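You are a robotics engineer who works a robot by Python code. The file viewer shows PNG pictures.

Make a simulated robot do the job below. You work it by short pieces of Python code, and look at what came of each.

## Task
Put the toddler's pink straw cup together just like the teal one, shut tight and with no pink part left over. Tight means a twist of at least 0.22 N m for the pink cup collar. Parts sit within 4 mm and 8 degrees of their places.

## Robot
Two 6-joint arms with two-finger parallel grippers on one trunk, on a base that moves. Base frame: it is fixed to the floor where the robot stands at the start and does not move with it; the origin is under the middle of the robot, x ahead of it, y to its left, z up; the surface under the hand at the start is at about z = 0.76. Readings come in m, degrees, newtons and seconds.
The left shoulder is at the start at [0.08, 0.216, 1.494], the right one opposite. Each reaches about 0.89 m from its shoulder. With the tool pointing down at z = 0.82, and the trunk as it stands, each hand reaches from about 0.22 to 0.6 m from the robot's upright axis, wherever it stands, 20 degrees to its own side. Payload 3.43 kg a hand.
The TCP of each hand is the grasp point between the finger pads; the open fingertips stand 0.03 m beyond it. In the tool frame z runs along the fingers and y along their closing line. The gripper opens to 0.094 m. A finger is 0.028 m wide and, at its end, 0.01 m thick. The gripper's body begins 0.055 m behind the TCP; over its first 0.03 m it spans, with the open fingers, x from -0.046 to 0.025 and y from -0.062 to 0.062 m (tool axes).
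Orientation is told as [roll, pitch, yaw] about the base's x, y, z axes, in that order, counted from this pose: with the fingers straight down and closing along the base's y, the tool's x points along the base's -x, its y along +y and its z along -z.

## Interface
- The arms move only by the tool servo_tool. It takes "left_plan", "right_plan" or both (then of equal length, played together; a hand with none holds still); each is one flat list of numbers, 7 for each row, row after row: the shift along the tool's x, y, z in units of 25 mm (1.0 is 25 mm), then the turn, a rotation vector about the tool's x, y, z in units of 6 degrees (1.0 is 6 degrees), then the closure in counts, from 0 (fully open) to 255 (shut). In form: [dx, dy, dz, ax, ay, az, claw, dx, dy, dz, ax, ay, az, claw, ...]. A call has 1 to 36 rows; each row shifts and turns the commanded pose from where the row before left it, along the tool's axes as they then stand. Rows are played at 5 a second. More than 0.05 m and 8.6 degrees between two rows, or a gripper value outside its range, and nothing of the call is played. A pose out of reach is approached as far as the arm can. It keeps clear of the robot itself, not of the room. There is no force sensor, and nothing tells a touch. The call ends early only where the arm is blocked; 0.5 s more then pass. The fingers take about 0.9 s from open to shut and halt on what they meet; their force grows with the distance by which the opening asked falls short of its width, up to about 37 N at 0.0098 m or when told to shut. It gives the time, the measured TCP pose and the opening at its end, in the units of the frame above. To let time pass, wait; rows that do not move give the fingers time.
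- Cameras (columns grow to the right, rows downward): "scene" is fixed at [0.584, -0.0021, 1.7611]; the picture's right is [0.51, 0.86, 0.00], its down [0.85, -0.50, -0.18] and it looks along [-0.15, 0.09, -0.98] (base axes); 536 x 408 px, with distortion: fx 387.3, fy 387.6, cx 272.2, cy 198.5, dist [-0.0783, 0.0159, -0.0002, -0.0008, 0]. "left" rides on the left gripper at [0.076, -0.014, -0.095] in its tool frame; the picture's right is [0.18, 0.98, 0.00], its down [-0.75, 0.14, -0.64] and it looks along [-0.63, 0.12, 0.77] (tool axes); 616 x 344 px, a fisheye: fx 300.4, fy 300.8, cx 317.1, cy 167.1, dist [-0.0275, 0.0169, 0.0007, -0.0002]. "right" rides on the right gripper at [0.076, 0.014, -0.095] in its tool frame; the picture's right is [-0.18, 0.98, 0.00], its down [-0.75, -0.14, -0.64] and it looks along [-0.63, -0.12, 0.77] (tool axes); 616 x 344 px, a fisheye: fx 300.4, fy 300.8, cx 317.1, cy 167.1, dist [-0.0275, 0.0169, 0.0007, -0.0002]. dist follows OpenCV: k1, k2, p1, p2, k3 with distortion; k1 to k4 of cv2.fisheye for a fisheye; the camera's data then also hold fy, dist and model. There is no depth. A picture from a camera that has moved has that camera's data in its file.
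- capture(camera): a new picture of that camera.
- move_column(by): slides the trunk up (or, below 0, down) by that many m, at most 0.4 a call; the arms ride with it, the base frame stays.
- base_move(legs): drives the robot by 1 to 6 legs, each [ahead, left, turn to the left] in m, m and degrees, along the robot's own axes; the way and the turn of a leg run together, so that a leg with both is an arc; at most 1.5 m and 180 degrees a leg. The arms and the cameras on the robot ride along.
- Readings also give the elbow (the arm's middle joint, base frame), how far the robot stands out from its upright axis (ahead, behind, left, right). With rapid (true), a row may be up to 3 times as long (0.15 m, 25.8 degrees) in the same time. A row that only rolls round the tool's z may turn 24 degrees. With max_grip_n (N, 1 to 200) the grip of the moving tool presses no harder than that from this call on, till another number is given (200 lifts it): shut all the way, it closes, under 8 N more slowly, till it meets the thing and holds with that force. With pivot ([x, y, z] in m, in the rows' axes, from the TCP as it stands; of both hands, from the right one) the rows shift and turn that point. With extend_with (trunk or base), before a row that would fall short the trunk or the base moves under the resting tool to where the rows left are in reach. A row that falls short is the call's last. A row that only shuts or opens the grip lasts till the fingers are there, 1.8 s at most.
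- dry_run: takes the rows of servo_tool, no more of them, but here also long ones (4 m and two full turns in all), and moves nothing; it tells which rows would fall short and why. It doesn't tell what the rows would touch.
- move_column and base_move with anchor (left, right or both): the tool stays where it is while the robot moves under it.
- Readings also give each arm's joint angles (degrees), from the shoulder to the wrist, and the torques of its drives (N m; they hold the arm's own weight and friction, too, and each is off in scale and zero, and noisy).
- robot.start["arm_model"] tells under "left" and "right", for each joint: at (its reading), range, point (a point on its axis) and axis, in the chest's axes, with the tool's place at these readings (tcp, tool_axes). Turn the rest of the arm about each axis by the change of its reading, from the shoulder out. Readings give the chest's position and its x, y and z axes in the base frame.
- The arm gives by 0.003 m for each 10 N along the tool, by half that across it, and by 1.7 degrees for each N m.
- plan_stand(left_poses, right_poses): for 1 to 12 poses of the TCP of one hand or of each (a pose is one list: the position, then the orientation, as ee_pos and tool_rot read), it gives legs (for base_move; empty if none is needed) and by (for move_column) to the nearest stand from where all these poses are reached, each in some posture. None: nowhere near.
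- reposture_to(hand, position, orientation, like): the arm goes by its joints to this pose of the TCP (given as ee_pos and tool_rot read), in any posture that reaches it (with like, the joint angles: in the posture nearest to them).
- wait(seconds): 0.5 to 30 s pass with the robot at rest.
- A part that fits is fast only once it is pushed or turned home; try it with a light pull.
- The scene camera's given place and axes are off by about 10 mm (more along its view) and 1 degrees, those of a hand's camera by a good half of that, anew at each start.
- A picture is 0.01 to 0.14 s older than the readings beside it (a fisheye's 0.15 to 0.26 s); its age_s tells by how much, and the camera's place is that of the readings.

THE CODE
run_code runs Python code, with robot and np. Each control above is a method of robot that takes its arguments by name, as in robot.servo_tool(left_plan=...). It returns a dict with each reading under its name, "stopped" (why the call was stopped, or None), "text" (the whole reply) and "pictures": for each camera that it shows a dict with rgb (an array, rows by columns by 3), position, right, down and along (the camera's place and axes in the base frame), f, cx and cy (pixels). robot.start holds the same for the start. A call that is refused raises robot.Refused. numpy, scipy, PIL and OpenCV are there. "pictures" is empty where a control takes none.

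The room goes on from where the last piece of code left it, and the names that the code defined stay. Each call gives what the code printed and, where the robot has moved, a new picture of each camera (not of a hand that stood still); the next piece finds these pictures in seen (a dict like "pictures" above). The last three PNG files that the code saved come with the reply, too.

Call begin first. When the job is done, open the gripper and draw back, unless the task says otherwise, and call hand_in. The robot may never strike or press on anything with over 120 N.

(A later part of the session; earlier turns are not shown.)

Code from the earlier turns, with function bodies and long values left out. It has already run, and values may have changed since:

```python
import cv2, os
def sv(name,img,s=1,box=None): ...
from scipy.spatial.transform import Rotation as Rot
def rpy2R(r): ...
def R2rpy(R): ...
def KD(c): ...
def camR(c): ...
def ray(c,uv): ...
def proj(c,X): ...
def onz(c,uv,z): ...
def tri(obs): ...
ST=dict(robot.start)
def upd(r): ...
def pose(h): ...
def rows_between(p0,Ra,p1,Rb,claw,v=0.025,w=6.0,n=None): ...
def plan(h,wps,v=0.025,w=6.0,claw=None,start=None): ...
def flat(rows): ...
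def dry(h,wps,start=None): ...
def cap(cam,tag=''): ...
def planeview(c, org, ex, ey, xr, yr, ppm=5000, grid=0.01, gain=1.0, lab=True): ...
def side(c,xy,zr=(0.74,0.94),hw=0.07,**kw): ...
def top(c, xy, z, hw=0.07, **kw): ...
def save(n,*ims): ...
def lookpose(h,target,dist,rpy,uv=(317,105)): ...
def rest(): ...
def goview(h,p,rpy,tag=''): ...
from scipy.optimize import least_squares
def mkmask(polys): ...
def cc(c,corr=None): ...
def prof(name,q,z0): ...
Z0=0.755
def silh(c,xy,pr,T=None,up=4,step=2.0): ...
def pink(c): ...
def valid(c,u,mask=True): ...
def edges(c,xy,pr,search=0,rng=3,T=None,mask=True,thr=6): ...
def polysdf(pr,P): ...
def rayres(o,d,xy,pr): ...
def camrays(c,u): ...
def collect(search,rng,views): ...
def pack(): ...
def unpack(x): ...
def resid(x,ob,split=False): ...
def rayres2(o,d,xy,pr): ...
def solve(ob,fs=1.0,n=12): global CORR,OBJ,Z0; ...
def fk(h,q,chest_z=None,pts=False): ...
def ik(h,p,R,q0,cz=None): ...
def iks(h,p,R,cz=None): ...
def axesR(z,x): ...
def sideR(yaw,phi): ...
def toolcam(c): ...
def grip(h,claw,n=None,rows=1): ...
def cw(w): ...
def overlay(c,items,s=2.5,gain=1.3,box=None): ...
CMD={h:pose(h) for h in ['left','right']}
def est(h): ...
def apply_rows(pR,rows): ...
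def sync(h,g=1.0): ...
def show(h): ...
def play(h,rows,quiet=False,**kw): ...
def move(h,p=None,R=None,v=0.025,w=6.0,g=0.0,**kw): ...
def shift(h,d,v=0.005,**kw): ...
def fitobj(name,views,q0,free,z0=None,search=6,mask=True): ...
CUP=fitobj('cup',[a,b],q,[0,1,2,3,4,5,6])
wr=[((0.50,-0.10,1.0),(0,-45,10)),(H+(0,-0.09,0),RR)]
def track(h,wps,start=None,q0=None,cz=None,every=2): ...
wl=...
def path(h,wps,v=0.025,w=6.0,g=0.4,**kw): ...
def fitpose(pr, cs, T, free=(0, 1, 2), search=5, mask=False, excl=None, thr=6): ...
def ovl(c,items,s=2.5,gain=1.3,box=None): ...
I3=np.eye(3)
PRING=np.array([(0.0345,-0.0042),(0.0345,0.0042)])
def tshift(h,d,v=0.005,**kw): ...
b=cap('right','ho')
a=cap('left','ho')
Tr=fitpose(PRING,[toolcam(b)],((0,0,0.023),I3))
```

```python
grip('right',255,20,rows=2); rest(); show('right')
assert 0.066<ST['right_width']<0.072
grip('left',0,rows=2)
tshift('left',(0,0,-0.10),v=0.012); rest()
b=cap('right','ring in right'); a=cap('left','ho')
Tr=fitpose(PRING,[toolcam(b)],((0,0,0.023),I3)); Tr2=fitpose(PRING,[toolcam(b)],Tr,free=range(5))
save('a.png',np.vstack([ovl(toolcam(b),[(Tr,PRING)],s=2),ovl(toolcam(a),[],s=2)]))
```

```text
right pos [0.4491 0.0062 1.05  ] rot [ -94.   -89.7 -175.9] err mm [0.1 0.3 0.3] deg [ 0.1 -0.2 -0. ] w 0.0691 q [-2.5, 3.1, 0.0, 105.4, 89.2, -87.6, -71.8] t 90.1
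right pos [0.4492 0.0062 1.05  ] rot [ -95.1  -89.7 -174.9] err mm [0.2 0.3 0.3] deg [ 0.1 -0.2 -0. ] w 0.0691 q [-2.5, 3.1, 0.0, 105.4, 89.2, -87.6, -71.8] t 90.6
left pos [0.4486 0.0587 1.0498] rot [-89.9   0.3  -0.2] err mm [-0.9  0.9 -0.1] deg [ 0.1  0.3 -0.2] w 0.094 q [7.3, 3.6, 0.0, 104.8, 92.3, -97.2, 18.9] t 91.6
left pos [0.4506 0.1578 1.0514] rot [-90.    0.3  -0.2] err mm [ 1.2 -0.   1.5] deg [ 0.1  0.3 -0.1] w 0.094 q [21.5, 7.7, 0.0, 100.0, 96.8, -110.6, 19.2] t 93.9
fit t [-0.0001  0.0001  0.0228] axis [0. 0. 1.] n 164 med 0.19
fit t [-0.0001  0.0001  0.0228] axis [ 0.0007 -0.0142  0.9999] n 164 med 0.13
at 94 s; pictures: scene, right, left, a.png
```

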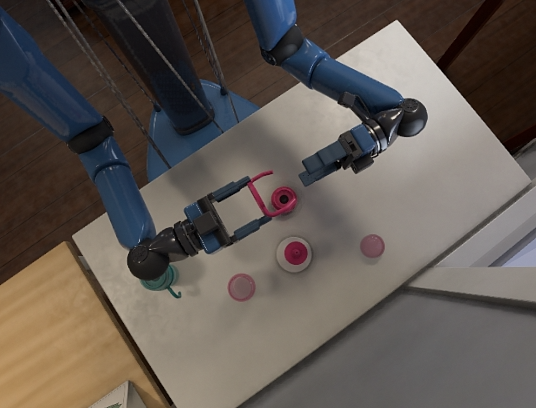

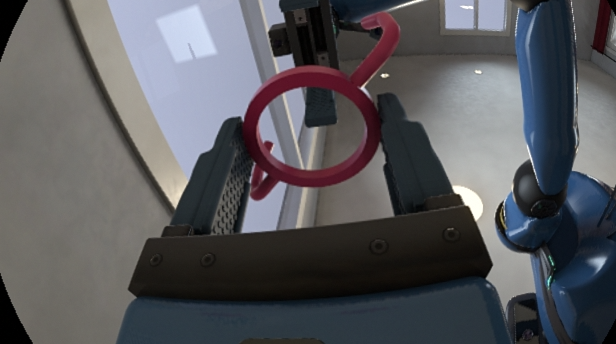

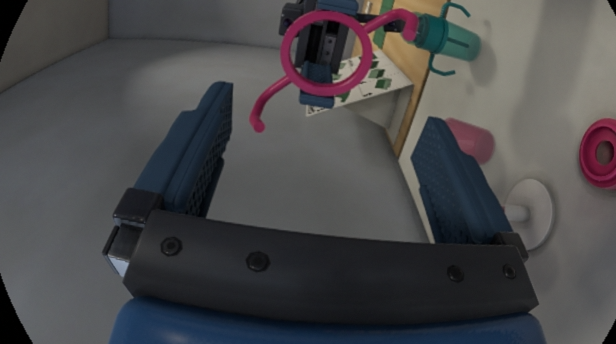

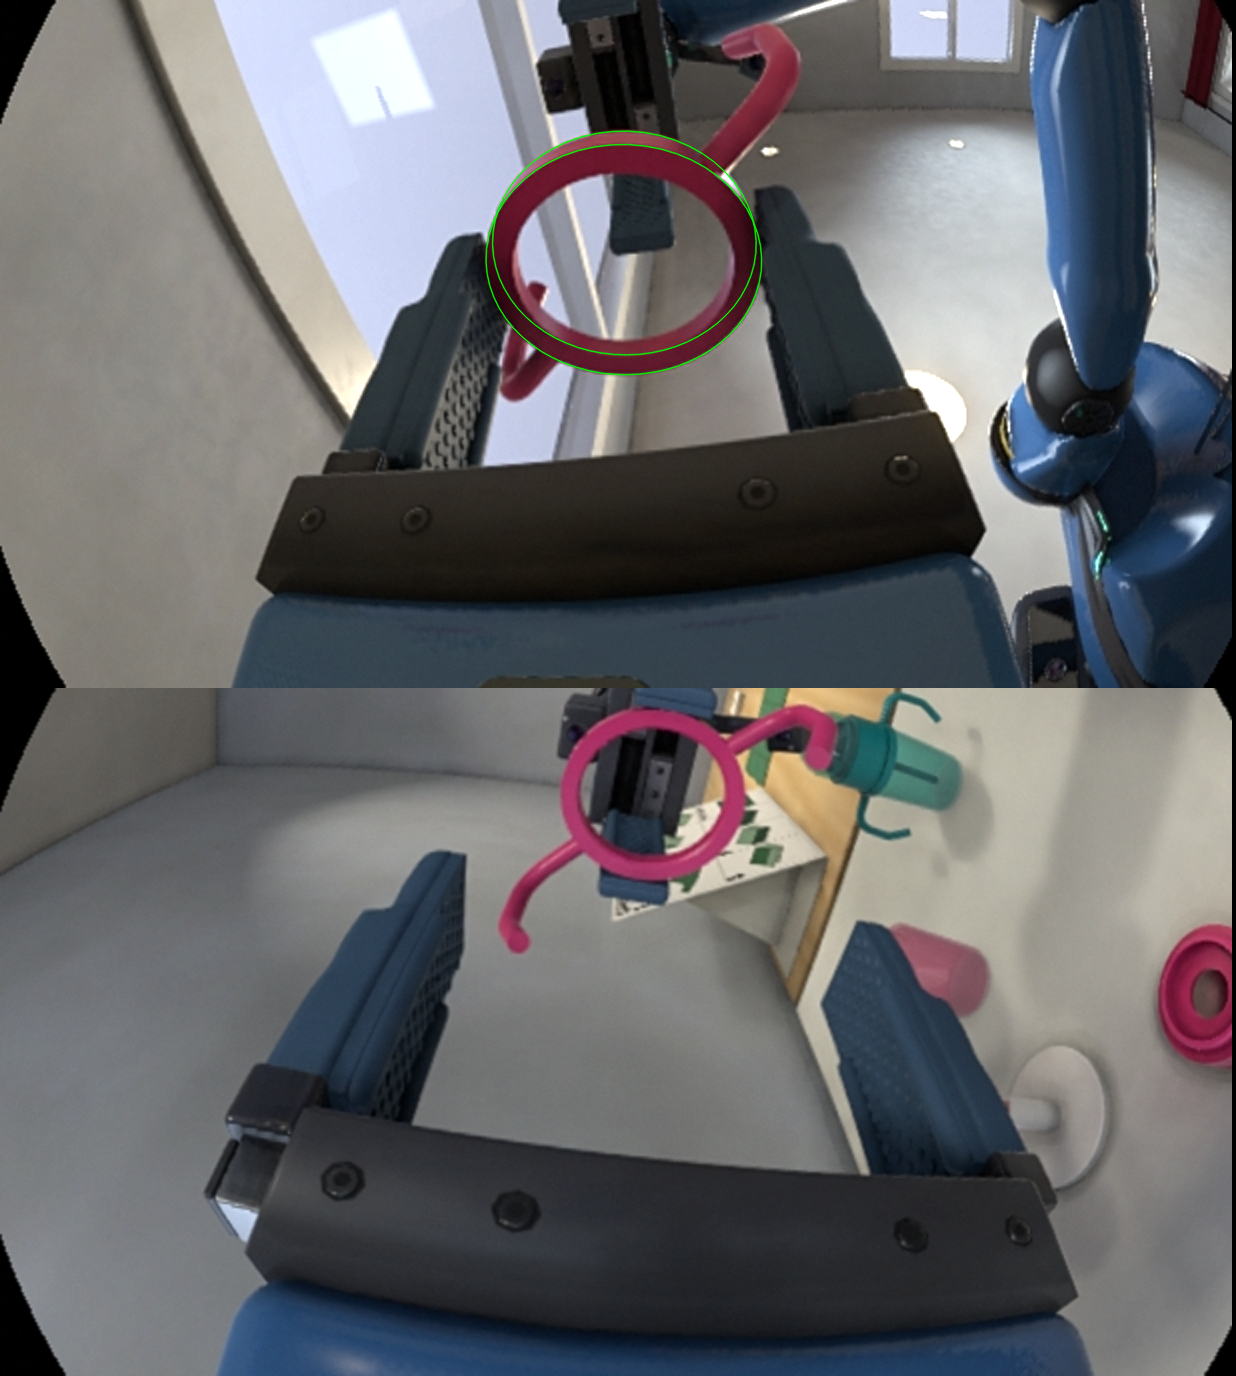

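```python
r=upd(robot.move_column(by=0.08)); print(ST['chest position']); sync('left'); sync('right')
tc=toolcam(b)
save('a.png',planeview(tc,(0,0,0.023),(0,1,0),(1,0,0),(-0.07,0.07),(-0.07,0.07),gain=1.4))
wl=[((0.45,0.2,1.06),(-45,-30,-10)),((0.42,0.16,0.95),(0,-45,-45))]
track('left',wl,every=4)
wr=[((0.50,-0.06,1.06),(0,-55,30)),((0.56,-0.09,0.99),(0,-15,-25)),((0.573,-0.095,0.965),(0,0,-45))]
track('right',wr,every=4)
```

```text
[0.0, 0.0007, 1.4228]
0 [0.451 0.162 1.122] [  22    8    0  101   93 -112   15] 0.0
4 [0.451 0.181 1.091] [  23    7    0  108   76 -115   -1] 0.4
8 [0.45 0.2  1.06] [  23    3    0  116   58 -112  -19] 0.0
12 [0.433 0.177 0.997] [ 17  -9   0 120  44 -95 -42] 0.0
15 [0.42 0.16 0.95] [ 11 -18   0 120  37 -76 -57] 0.0
0 [0.453 0.001 1.123] [ -2   1   0 108  85 -85 -69] 0.0
4 [ 0.47  -0.021  1.1  ] [ -2  -5   0 119  66 -73 -55] 0.0
8 [ 0.487 -0.043  1.077] [ -8  -8   0 125  38 -65 -34] 0.0
12 [ 0.505 -0.063  1.054] [-16  -6   0 125   9 -68  -8] 0.0
16 [ 0.525 -0.073  1.031] [-19   2   0 119  -4 -82  13] 0.0
20 [ 0.545 -0.083  1.008] [-20  11   0 107 -10 -95  29] 0.0
24 [ 0.563 -0.091  0.985] [ -18   20    0   93   -9 -104   44] 0.0
28 [ 0.573 -0.095  0.965] [ -14   26    0   81    0 -107   59] 0.0
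at 96 s; pictures: scene, right, left, a.png
```

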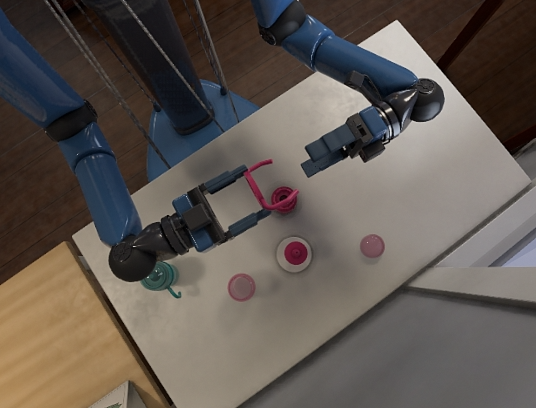

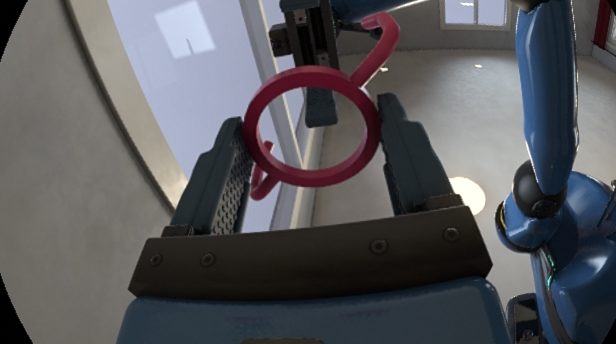

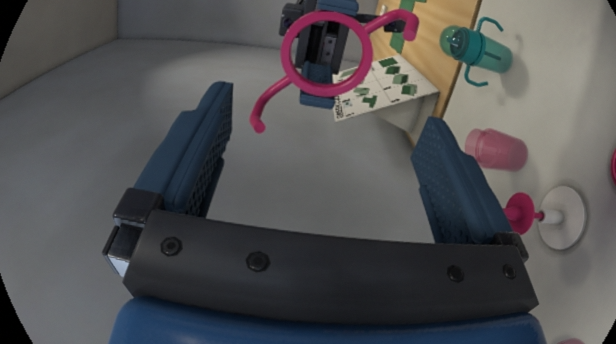

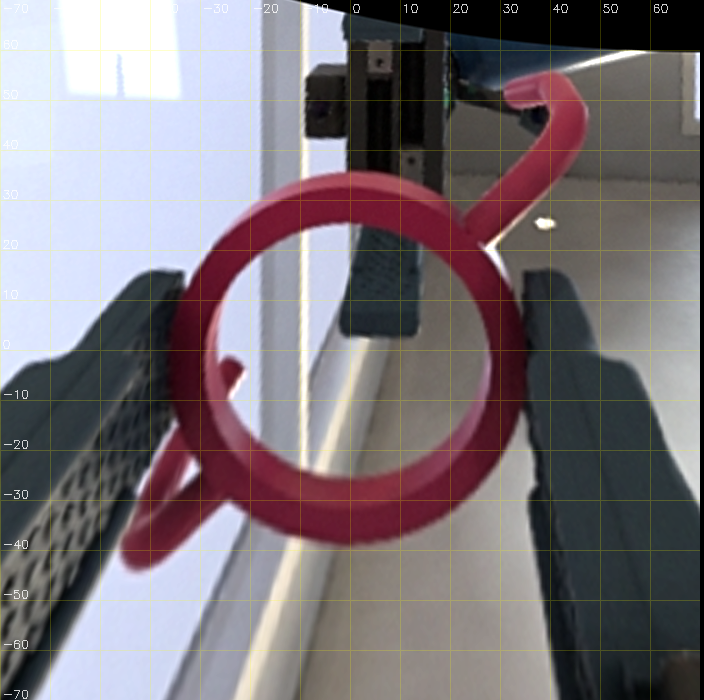

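```python
path('right',wr)
wl=[((0.47,0.16,1.04),(-45,-30,-10)),((0.42,0.12,0.95),(0,-45,-45)),((0.42,0.07,0.90),(0,-42,-48))]
dry('left',wl,start=CMD['left'])
path('left',wl); rest(); show('right')
b=cap('right','ring over cup'); a=cap('left','ring over cup')
PCUP=lambda: prof('cup',CUP[2:],0.0)
save('a.png',np.vstack([ovl(cc(b),[((np.r_[CUP[:2],Z0],I3),PCUP())],s=2),ovl(cc(a),[((np.r_[CUP[:2],Z0],I3),PCUP())],s=2)]))
```

```text
right pos [ 0.5735 -0.0945  0.9657] rot [ -0.1   0.1 -45. ] err mm [0.5 0.5 0.7] deg [-0.   0.1 -0. ] w 0.0691 q [-13.7, 26.3, 0.0, 80.5, 0.0, -106.9, 58.7] t 102.3
every row is in reach
left pos [0.4207 0.0687 0.9   ] rot [  0.1 -42.4 -47.9] err mm [ 0.7 -1.3  0. ] deg [-0.2 -0.3  0.2] w 0.094 q [-10.2, -16.6, 0.0, 110.8, 27.9, -61.4, -43.9] t 106.6
right pos [ 0.5738 -0.0945  0.9652] rot [ -0.1   0.1 -44.9] err mm [ 0.5  0.3 -0.1] deg [-0.   0.1  0.1] w 0.0691 q [-13.7, 26.3, 0.0, 80.4, 0.0, -106.8, 58.6] t 107.1
at 107 s; pictures: scene, right, left, a.png
```

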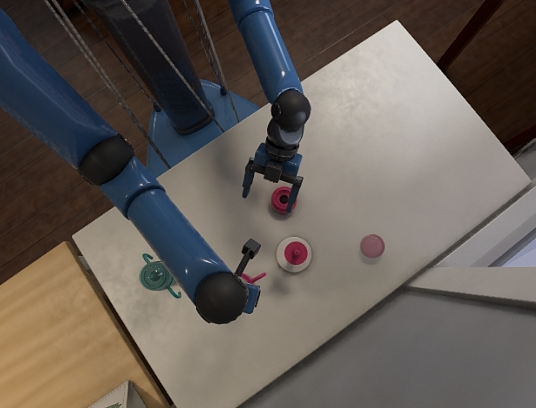

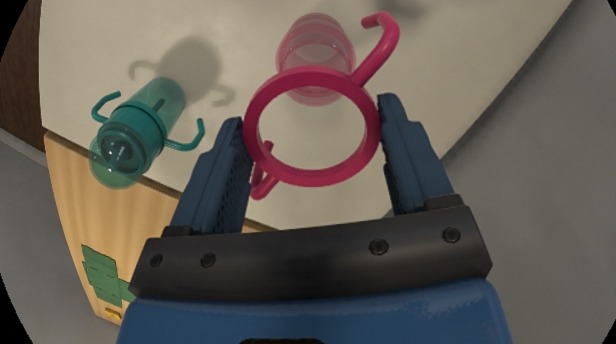

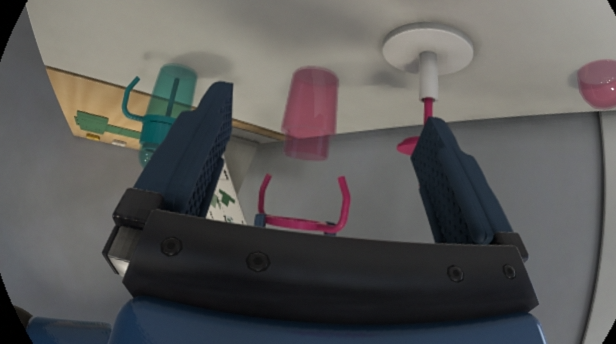

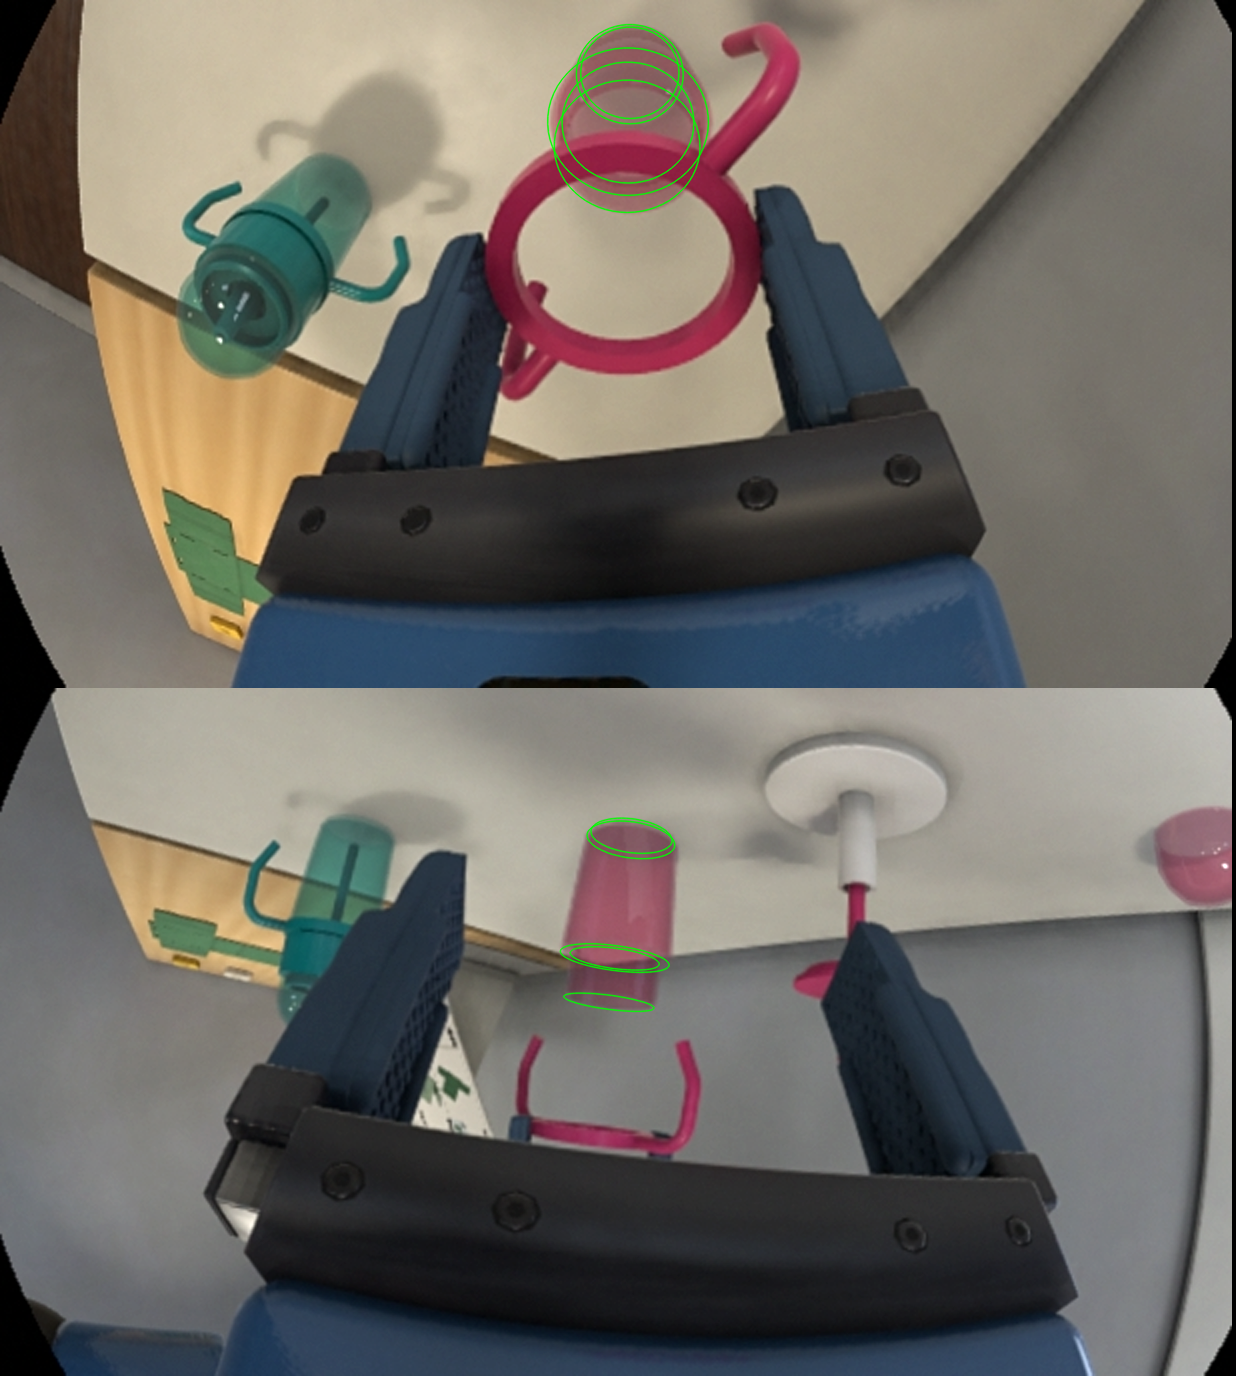

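```python
move('right',(0.5733,-0.0952,0.900),None,v=0.01); rest(); show('right')
b=cap('right','ring over cup'); a=cap('left','ring over cup')
tc=toolcam(b)
save('a.png',planeview(tc,(0,0,0.0335),(0,1,0),(1,0,0),(-0.045,0.045),(-0.045,0.045),ppm=9000,gain=1.4),side(cc(a),CUP[:2],zr=(0.81,0.90),hw=0.05,ppm=9000,gain=1.4))
```

```text
right pos [ 0.5737 -0.0958  0.9001] rot [ -0.1   0.1 -44.9] err mm [ 0.4 -0.6  0.1] deg [-0.   0.1  0.1] w 0.0691 q [-13.6, 25.4, 0.0, 70.1, 0.0, -95.6, 58.5] t 108.8
right pos [ 0.5733 -0.0959  0.8999] rot [ -0.1   0.1 -44.9] err mm [-0.  -0.7 -0.1] deg [-0.   0.1  0.1] w 0.0691 q [-13.6, 25.3, 0.0, 70.2, 0.0, -95.6, 58.5] t 109.3
at 109 s; pictures: scene, right, a.png
```

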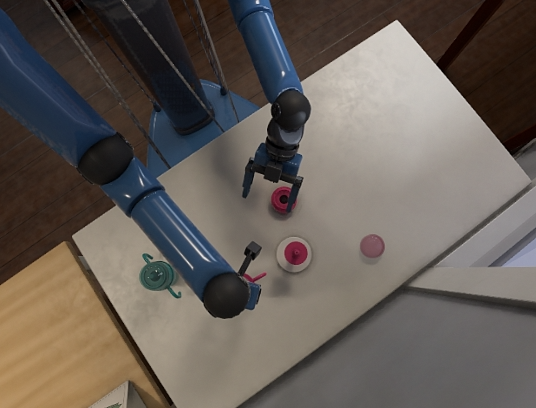

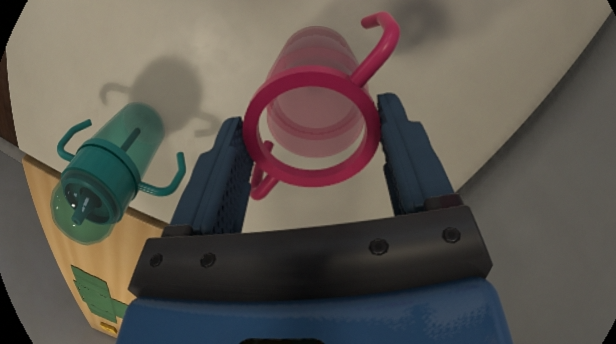

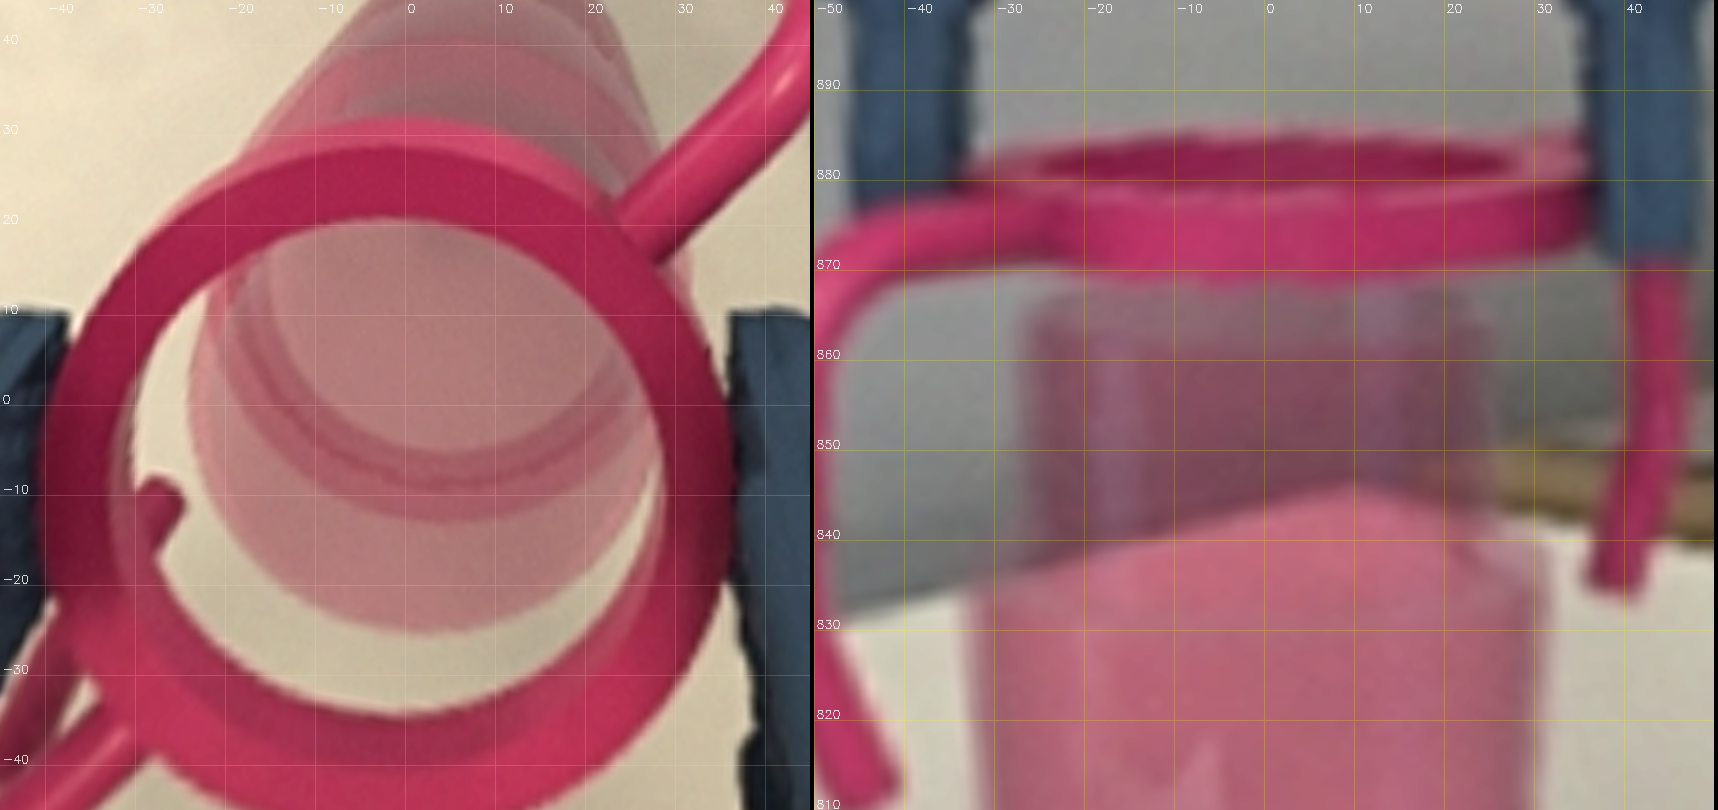

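```python
tshift('right',(0.0005,0.002,0.004),v=0.002); rest(); show('right')
b=cap('right','ring over cup'); a=cap('left','ring over cup')
tc=toolcam(b)
def circ(im,ppm,xr,yr,c,r,col=(0,255,0)):
    cv2.circle(im,(int(round((c[0]-xr[0])*ppm*8)),int(round((yr[1]-c[1])*ppm*8))),int(r*ppm*8),col,1,cv2.LINE_AA,3); return im
def tview(tc,z,hw=0.045,ppm=9000,rs=(),gain=1.4):
    im=planeview(tc,(0,0,z),(0,1,0),(1,0,0),(-hw,hw),(-hw,hw),ppm=ppm,gain=gain)
    for r in rs: circ(im,ppm,(-hw,hw),(-hw,hw),(0,0),r)
    return im
save('a.png',tview(tc,0.030,rs=[0.0263]),side(cc(a),CUP[:2],zr=(0.81,0.90),hw=0.05,ppm=9000,gain=1.4))
```

```text
right pos [ 0.5746 -0.0939  0.8956] rot [ -0.1   0.1 -44.9] err mm [ 0.2 -0.5 -0.4] deg [-0.   0.1  0.1] w 0.0691 q [-13.8, 25.7, 0.0, 68.9, 0.0, -94.7, 58.7] t 110.3
right pos [ 0.5746 -0.0941  0.8957] rot [ -0.1   0.1 -44.9] err mm [ 0.2 -0.7 -0.3] deg [-0.   0.1  0.1] w 0.0691 q [-13.8, 25.7, 0.0, 68.9, 0.0, -94.7, 58.7] t 110.8
at 111 s; pictures: scene, right, a.png
```

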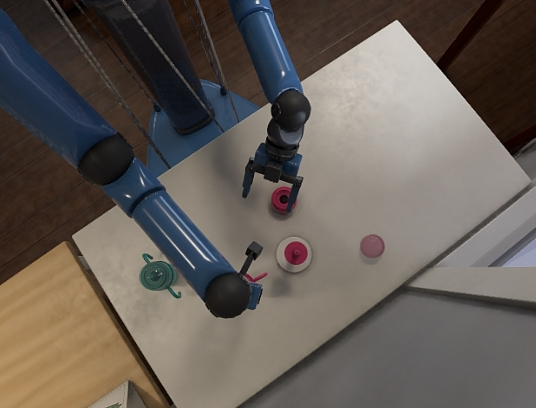

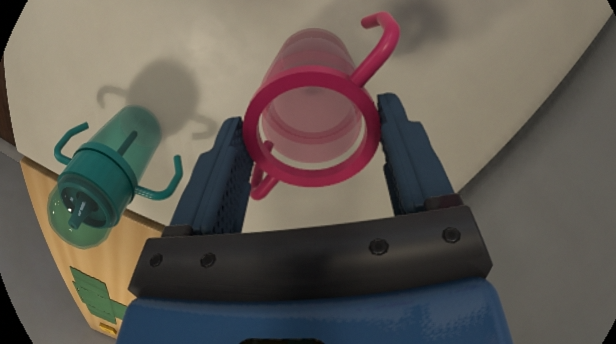

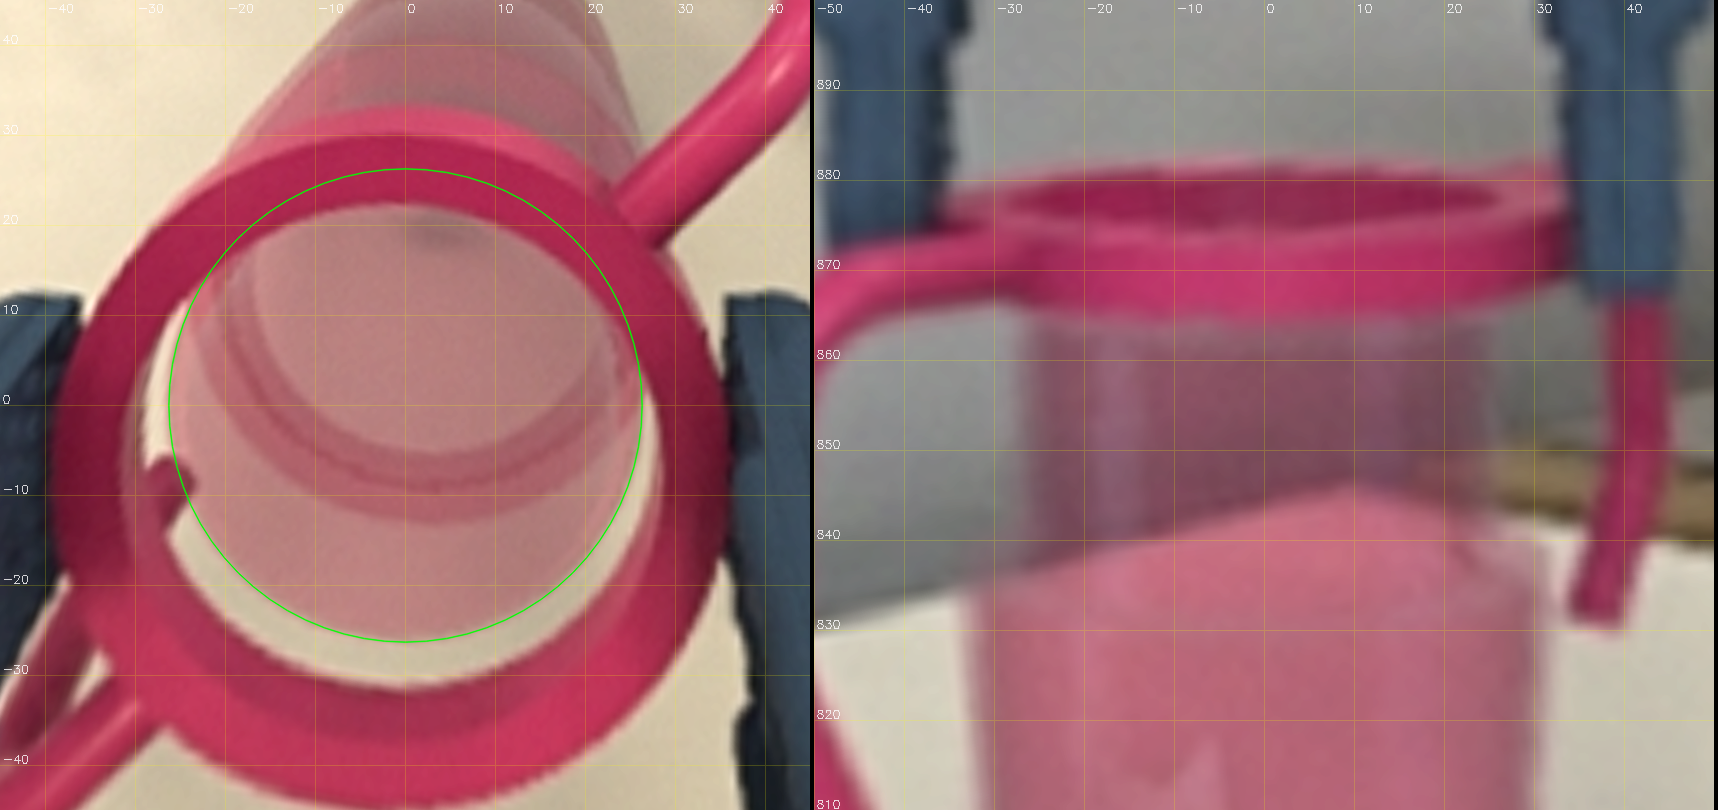

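```python
tshift('right',(0,0,0.009),v=0.002); rest(); show('right'); print(ST['right_joint torques'])
b=cap('right'); a=cap('left')
im1=[tview(toolcam(b),0.021,rs=[0.0263],ppm=6000),side(cc(a),CUP[:2],zr=(0.81,0.90),hw=0.05,ppm=6000,gain=1.4)]
if est('right')[0][2]-CMD['right'][0][2]<0.002:
    tshift('right',(0,0,0.016),v=0.003); rest(); show('right'); print(ST['right_joint torques'])
b=cap('right'); a=cap('left')
save('a.png',*im1)
save('b.png',tview(toolcam(b),0.005,rs=[0.0263],ppm=6000),side(cc(a),CUP[:2],zr=(0.81,0.90),hw=0.05,ppm=6000,gain=1.4))
```

```text
right pos [ 0.5747 -0.0945  0.8879] rot [ -0.1   0.1 -44.9] err mm [ 0.4 -1.1  0.9] deg [-0.   0.1  0.1] w 0.0691 q [-13.8, 25.7, 0.0, 67.4, 0.0, -93.2, 58.8] t 112.2
right pos [ 0.5745 -0.0941  0.8879] rot [ -0.1   0.1 -44.9] err mm [ 0.2 -0.6  0.9] deg [-0.   0.1  0.1] w 0.0691 q [-13.9, 25.7, 0.0, 67.4, 0.0, -93.2, 58.8] t 112.7
[0.97, 15.51, 0.57, 6.14, 0.05, -0.17, 0.17]
right pos [ 0.575  -0.0933  0.8712] rot [ -0.1   0.1 -44.9] err mm [0.7 0.2 0.2] deg [-0.   0.1  0.1] w 0.0691 q [-13.8, 26.2, 0.0, 63.6, 0.0, -89.9, 58.8] t 114.2
right pos [ 0.5747 -0.0934  0.8712] rot [ -0.1   0.1 -44.9] err mm [ 0.4 -0.   0.2] deg [-0.   0.1  0.1] w 0.0691 q [-13.8, 26.1, 0.0, 63.7, 0.0, -89.9, 58.8] t 114.7
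[0.76, 15.33, 0.46, 6.21, 0.06, -0.13, 0.13]
at 115 s; pictures: scene, right, a.png, b.png
```

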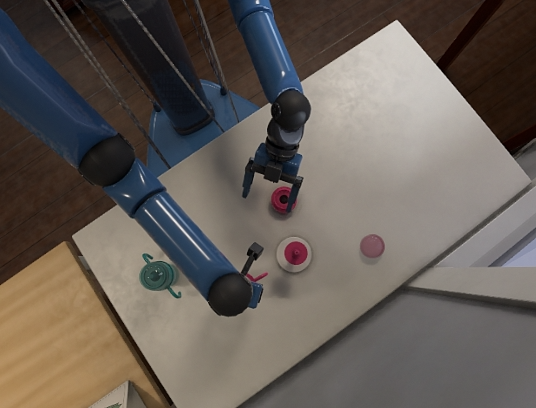

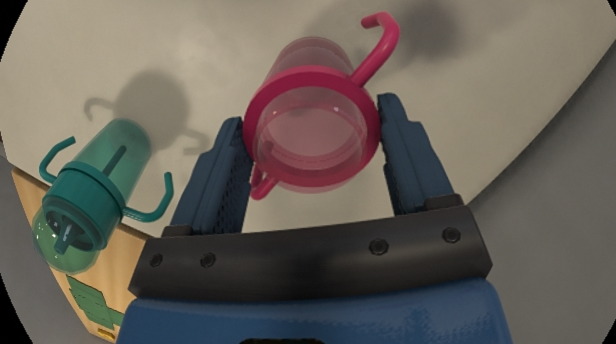

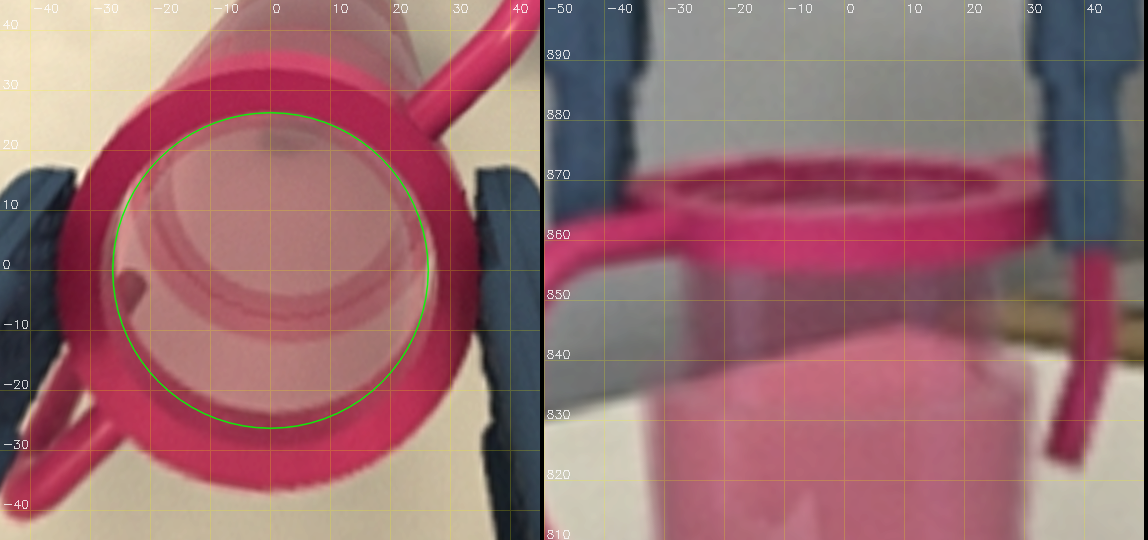

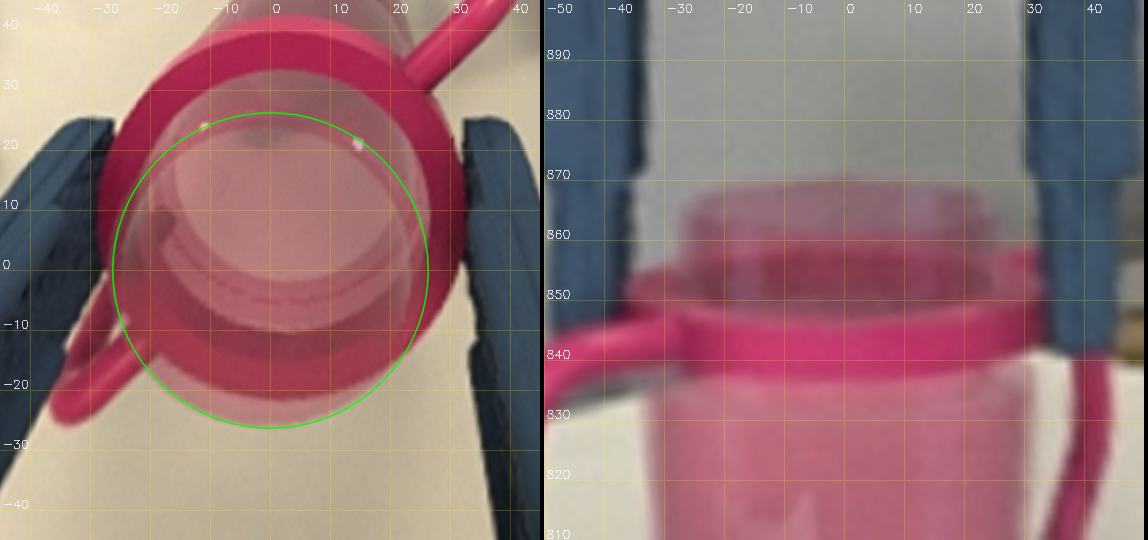

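```python
for i in range(5):
    tshift('right',(0,0,0.002),v=0.002,quiet=True); rest()
    e=est('right')[0][2]-CMD['right'][0][2]
    print('cmd z %.4f err %.1f'%(CMD['right'][0][2],e*1000),ST['right_joint torques'])
    if e>0.0018: break
b=cap('right'); a=cap('left')
save('b.png',tview(toolcam(b),0.0,rs=[0.0263],ppm=6000),side(cc(a),CUP[:2],zr=(0.81,0.90),hw=0.05,ppm=6000,gain=1.4))
```

```text
cmd z 0.8690 err 0.6 [0.85, 15.56, 0.57, 6.13, 0.08, -0.15, 0.16]
cmd z 0.8670 err 0.2 [0.88, 15.86, 0.45, 5.98, 0.08, -0.11, 0.18]
cmd z 0.8650 err 0.5 [0.62, 15.8, 0.34, 6.21, 0.05, -0.15, 0.17]
cmd z 0.8630 err 1.4 [0.96, 14.84, 0.36, 5.76, 0.03, -0.21, 0.18]
cmd z 0.8610 err 3.2 [1.5, 12.54, 0.53, 3.94, -0.17, -0.12, 0.19]
at 121 s; pictures: scene, right, b.png
```

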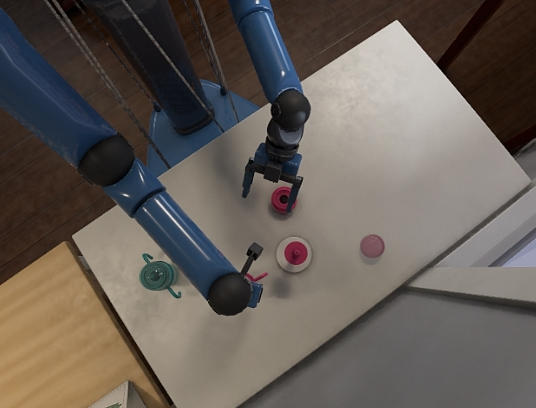

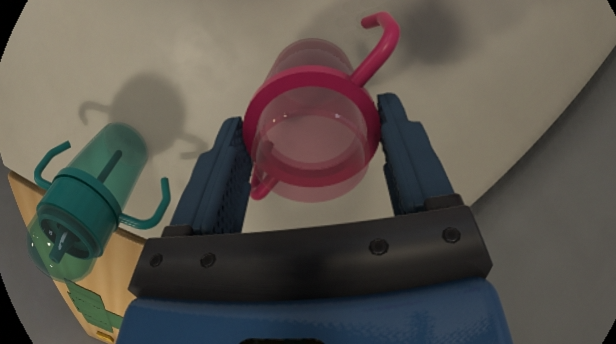

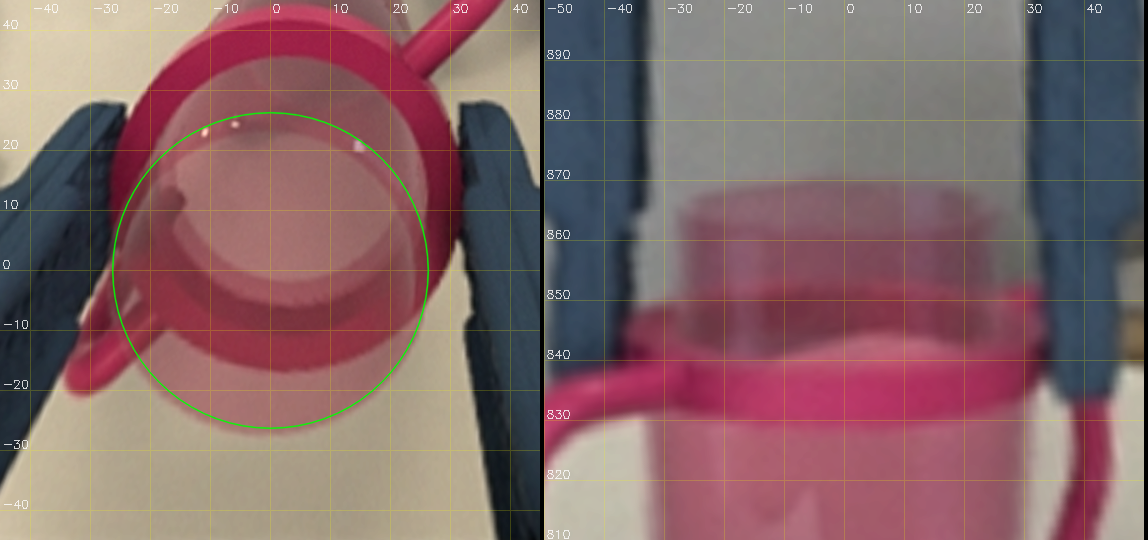

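```python
tshift('right',(0,0,-0.002),v=0.002)
grip('right',cw(0.086),rows=2)
tshift('right',(0,0,-0.07),v=0.012); rest()
b=cap('right','ring on'); a=cap('left','ring on')
save('b.png',top(cc(b),CUP[:2],0.845,hw=0.08,gain=1.3),side(cc(a),CUP[:2],zr=(0.75,0.91),hw=0.08,gain=1.4))
```

```text
right pos [ 0.5755 -0.0943  0.8639] rot [  0.1   0.1 -44.9] err mm [ 1.2 -0.8  0.9] deg [ 0.1 -0.   0.1] w 0.0691 q [-13.7, 26.2, 0.0, 62.3, 0.1, -88.5, 58.6] t 121.3
right pos [ 0.575  -0.094   0.8626] rot [ -0.    0.1 -44.9] err mm [ 0.7 -0.6 -0.4] deg [0.  0.  0.1] w 0.0862 q [-13.8, 26.3, 0.0, 62.0, 0.0, -88.4, 58.7] t 122.3
right pos [ 0.5742 -0.094   0.933 ] rot [ -0.    0.  -44.9] err mm [-0.2 -0.6 -0. ] deg [-0.  -0.   0.1] w 0.0862 q [-13.8, 25.7, 0.0, 75.5, 0.0, -101.3, 58.7] t 123.9
at 124 s; pictures: scene, right, b.png
```

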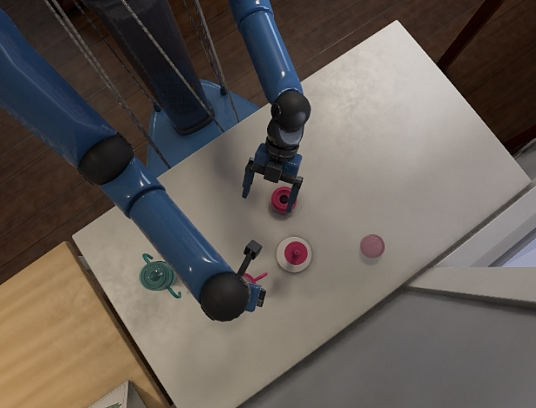

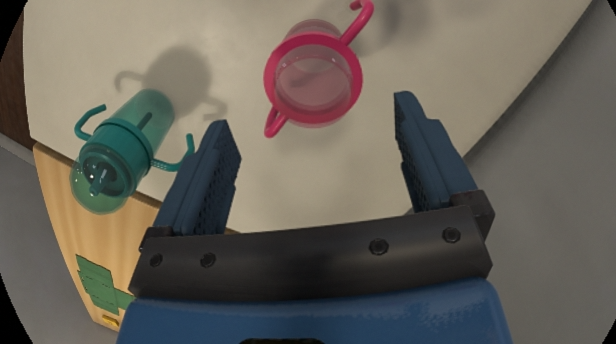

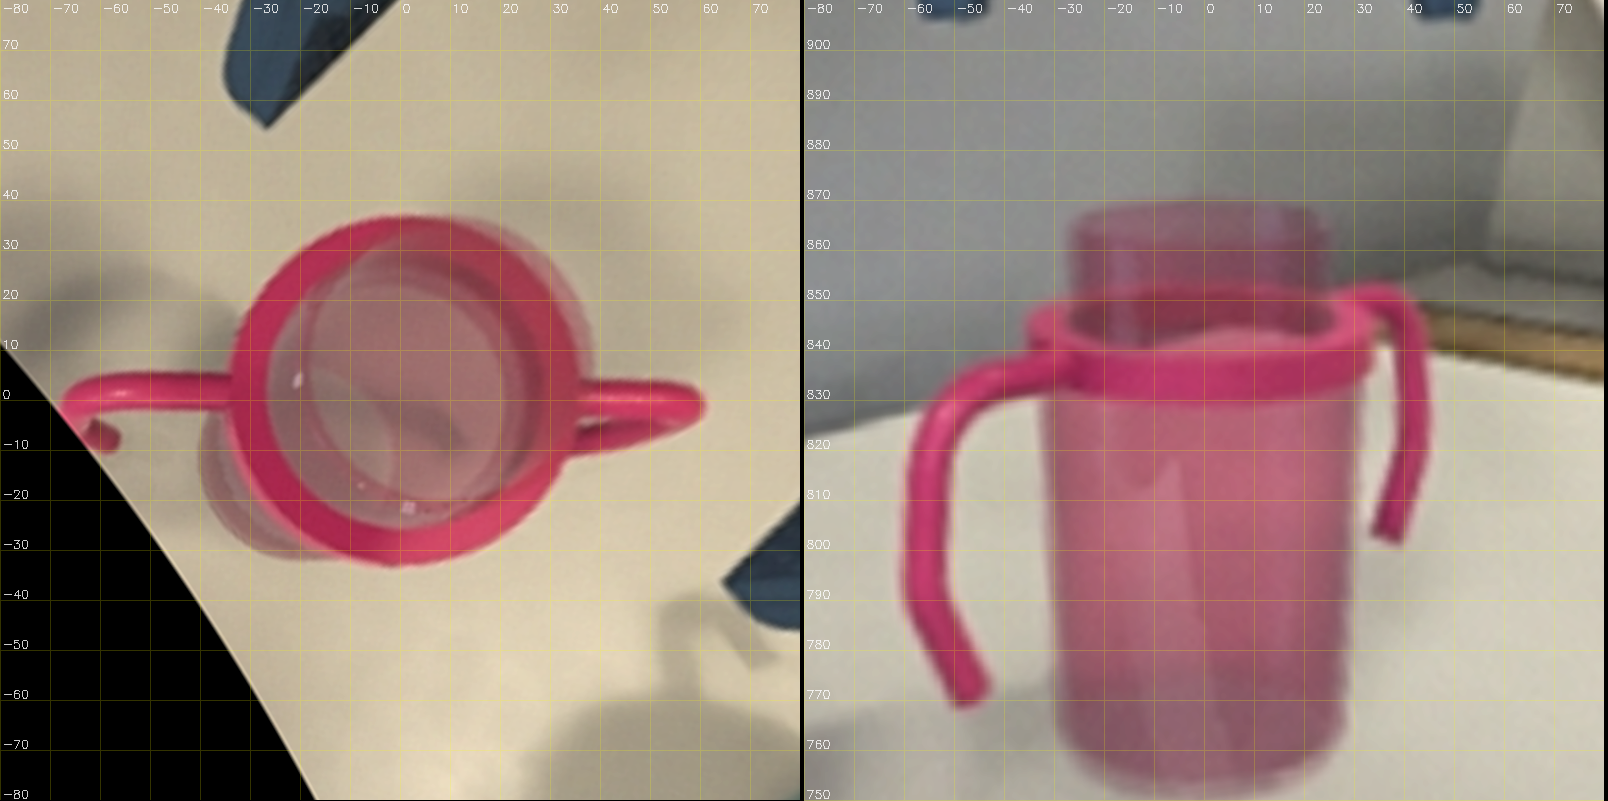

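```python
path('left',[((0.43,0.14,0.95),(0,-40,-40)),((0.48,0.22,0.98),(0,-20,-20))])
def Rz(d): return Rot.from_euler('z',d,degrees=True).as_matrix()
CXY=np.array([0.5745,-0.0953]); HY,HP=-1,11
RH=sideR(HY,HP); PH=np.r_[CXY,0.808]-0.015*RH[:,2]; print(PH)
print(iks('right',PH,RH),iks('right',PH-0.07*RH[:,2],RH))
for s in (1,-1):
    wr=[((0.55,-0.095,0.98),(0,-20,-20)),((0.50,-0.095,0.99),sideR(0,45)@Rz(180)),((0.49,-0.095,0.98),sideR(0,35)@Rz(s*90)),((0.485,-0.095,0.93),sideR(0,18)@Rz(s*25)),((0.485,-0.094,0.87),RH),(PH-0.075*RH[:,2],RH)]
    print(s); track('right',wr,every=4) if s==1 else None
```

```text
left pos [0.4793 0.2207 0.981 ] rot [ -0.  -20.2 -19.8] err mm [-0.7  0.7  1. ] deg [-0.1 -0.2  0.2] w 0.094 q [4.9, -0.3, 0.0, 117.6, 8.4, -98.8, -22.1] t 126.7
[ 0.5598 -0.095   0.8109]
[array([ -24.,    5.,    0.,   49., -131.,  -33.,  -39.]), array([-24.,   5.,   0.,  49.,  49.,  33., 141.])] [array([ -31.,   -7.,    0.,   66., -117.,  -36.,  -51.]), array([-31.,  -7.,   0.,  66.,  63.,  36., 129.])]
1
0 [ 0.57  -0.094  0.941] [ -15   24    0   80   -2 -101   55] 0.0
4 [ 0.554 -0.095  0.972] [-19  16   0  96 -11 -99  40] 0.0
8 [ 0.525 -0.095  0.985] [-22   3   0 111 -16 -85  30] 0.0
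12 [ 0.499 -0.095  0.989] [-24  -8   0 118 -19 -69  19] 0.0
16 [ 0.497 -0.095  0.987] [-26  -9   0 117 -22 -66   0] 0.0
20 [ 0.494 -0.095  0.984] [-27 -10   0 117 -25 -62 -20] 0.0
24 [ 0.492 -0.095  0.982] [-27 -12   0 117 -27 -58 -41] 0.0
28 [ 0.49  -0.095  0.976] [-27 -14   0 115 -30 -53 -60] 0.0
32 [ 0.488 -0.095  0.959] [-30 -15   0 110 -41 -46 -70] 0.0
36 [ 0.486 -0.095  0.943] [-30 -16   0 105 -54 -38 -78] 0.0
40 [ 0.485 -0.095  0.918] [-30 -16   0  97 -73 -31 -80] 0.0
44 [ 0.485 -0.094  0.87 ] [ -32  -12    0   81 -104  -33  -67] 0.0
46 [ 0.486 -0.094  0.825] [ -31   -8    0   67 -116  -36  -52] 0.0
-1
at 127 s; pictures: scene, left
```

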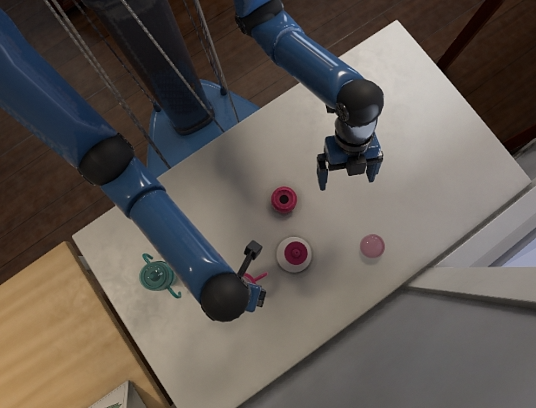

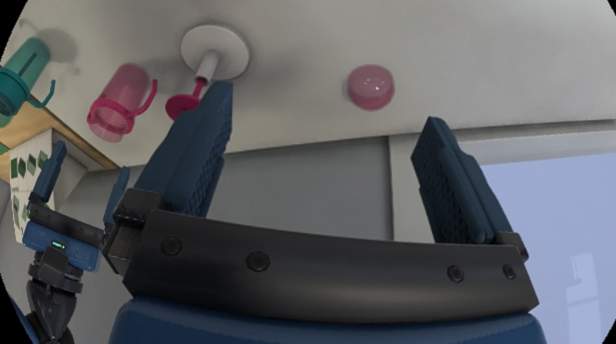

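```python
s=1
wr=[((0.55,-0.095,0.98),(0,-20,-20)),((0.50,-0.095,0.99),sideR(0,45)@Rz(180)),((0.49,-0.095,0.98),sideR(0,35)@Rz(s*90)),((0.485,-0.095,0.93),sideR(0,18)@Rz(s*25)),((0.485,-0.094,0.87),RH),(PH-0.075*RH[:,2],RH)]
r=dry('right',wr,start=CMD['right'])
assert r['every row is in reach'] is not False
path('right',wr[:4]); path('right',wr[4:],v=0.015,w=4); rest(); show('right')
b=cap('right','prehold'); a=cap('left','prehold')
save('b.png',side(cc(b),CXY,zr=(0.75,0.91),hw=0.08,gain=1.4))
```

```text
every row is in reach
right pos [ 0.4849 -0.0961  0.9296] rot [-52.7  59.7 123.5] err mm [-0.1 -1.1 -0.4] deg [-0.  -0.2  0.2] w 0.0862 q [-29.6, -16.9, 0.0, 100.3, -66.0, -30.8, -82.7] t 135.4
right pos [ 0.487  -0.0928  0.8254] rot [  0.   79.3 179.3] err mm [0.9 0.9 0.2] deg [-0.  -0.3  0.3] w 0.0862 q [-31.4, -7.8, 0.0, 66.8, -117.3, -36.0, -50.8] t 137.8
right pos [ 0.4871 -0.0927  0.8255] rot [ -0.1  79.2 179.2] err mm [0.6 0.7 0.3] deg [ 0.  -0.1  0.2] w 0.0862 q [-31.4, -7.8, 0.0, 66.9, -117.1, -35.9, -51.0] t 138.3
at 138 s; pictures: scene, right, b.png
```

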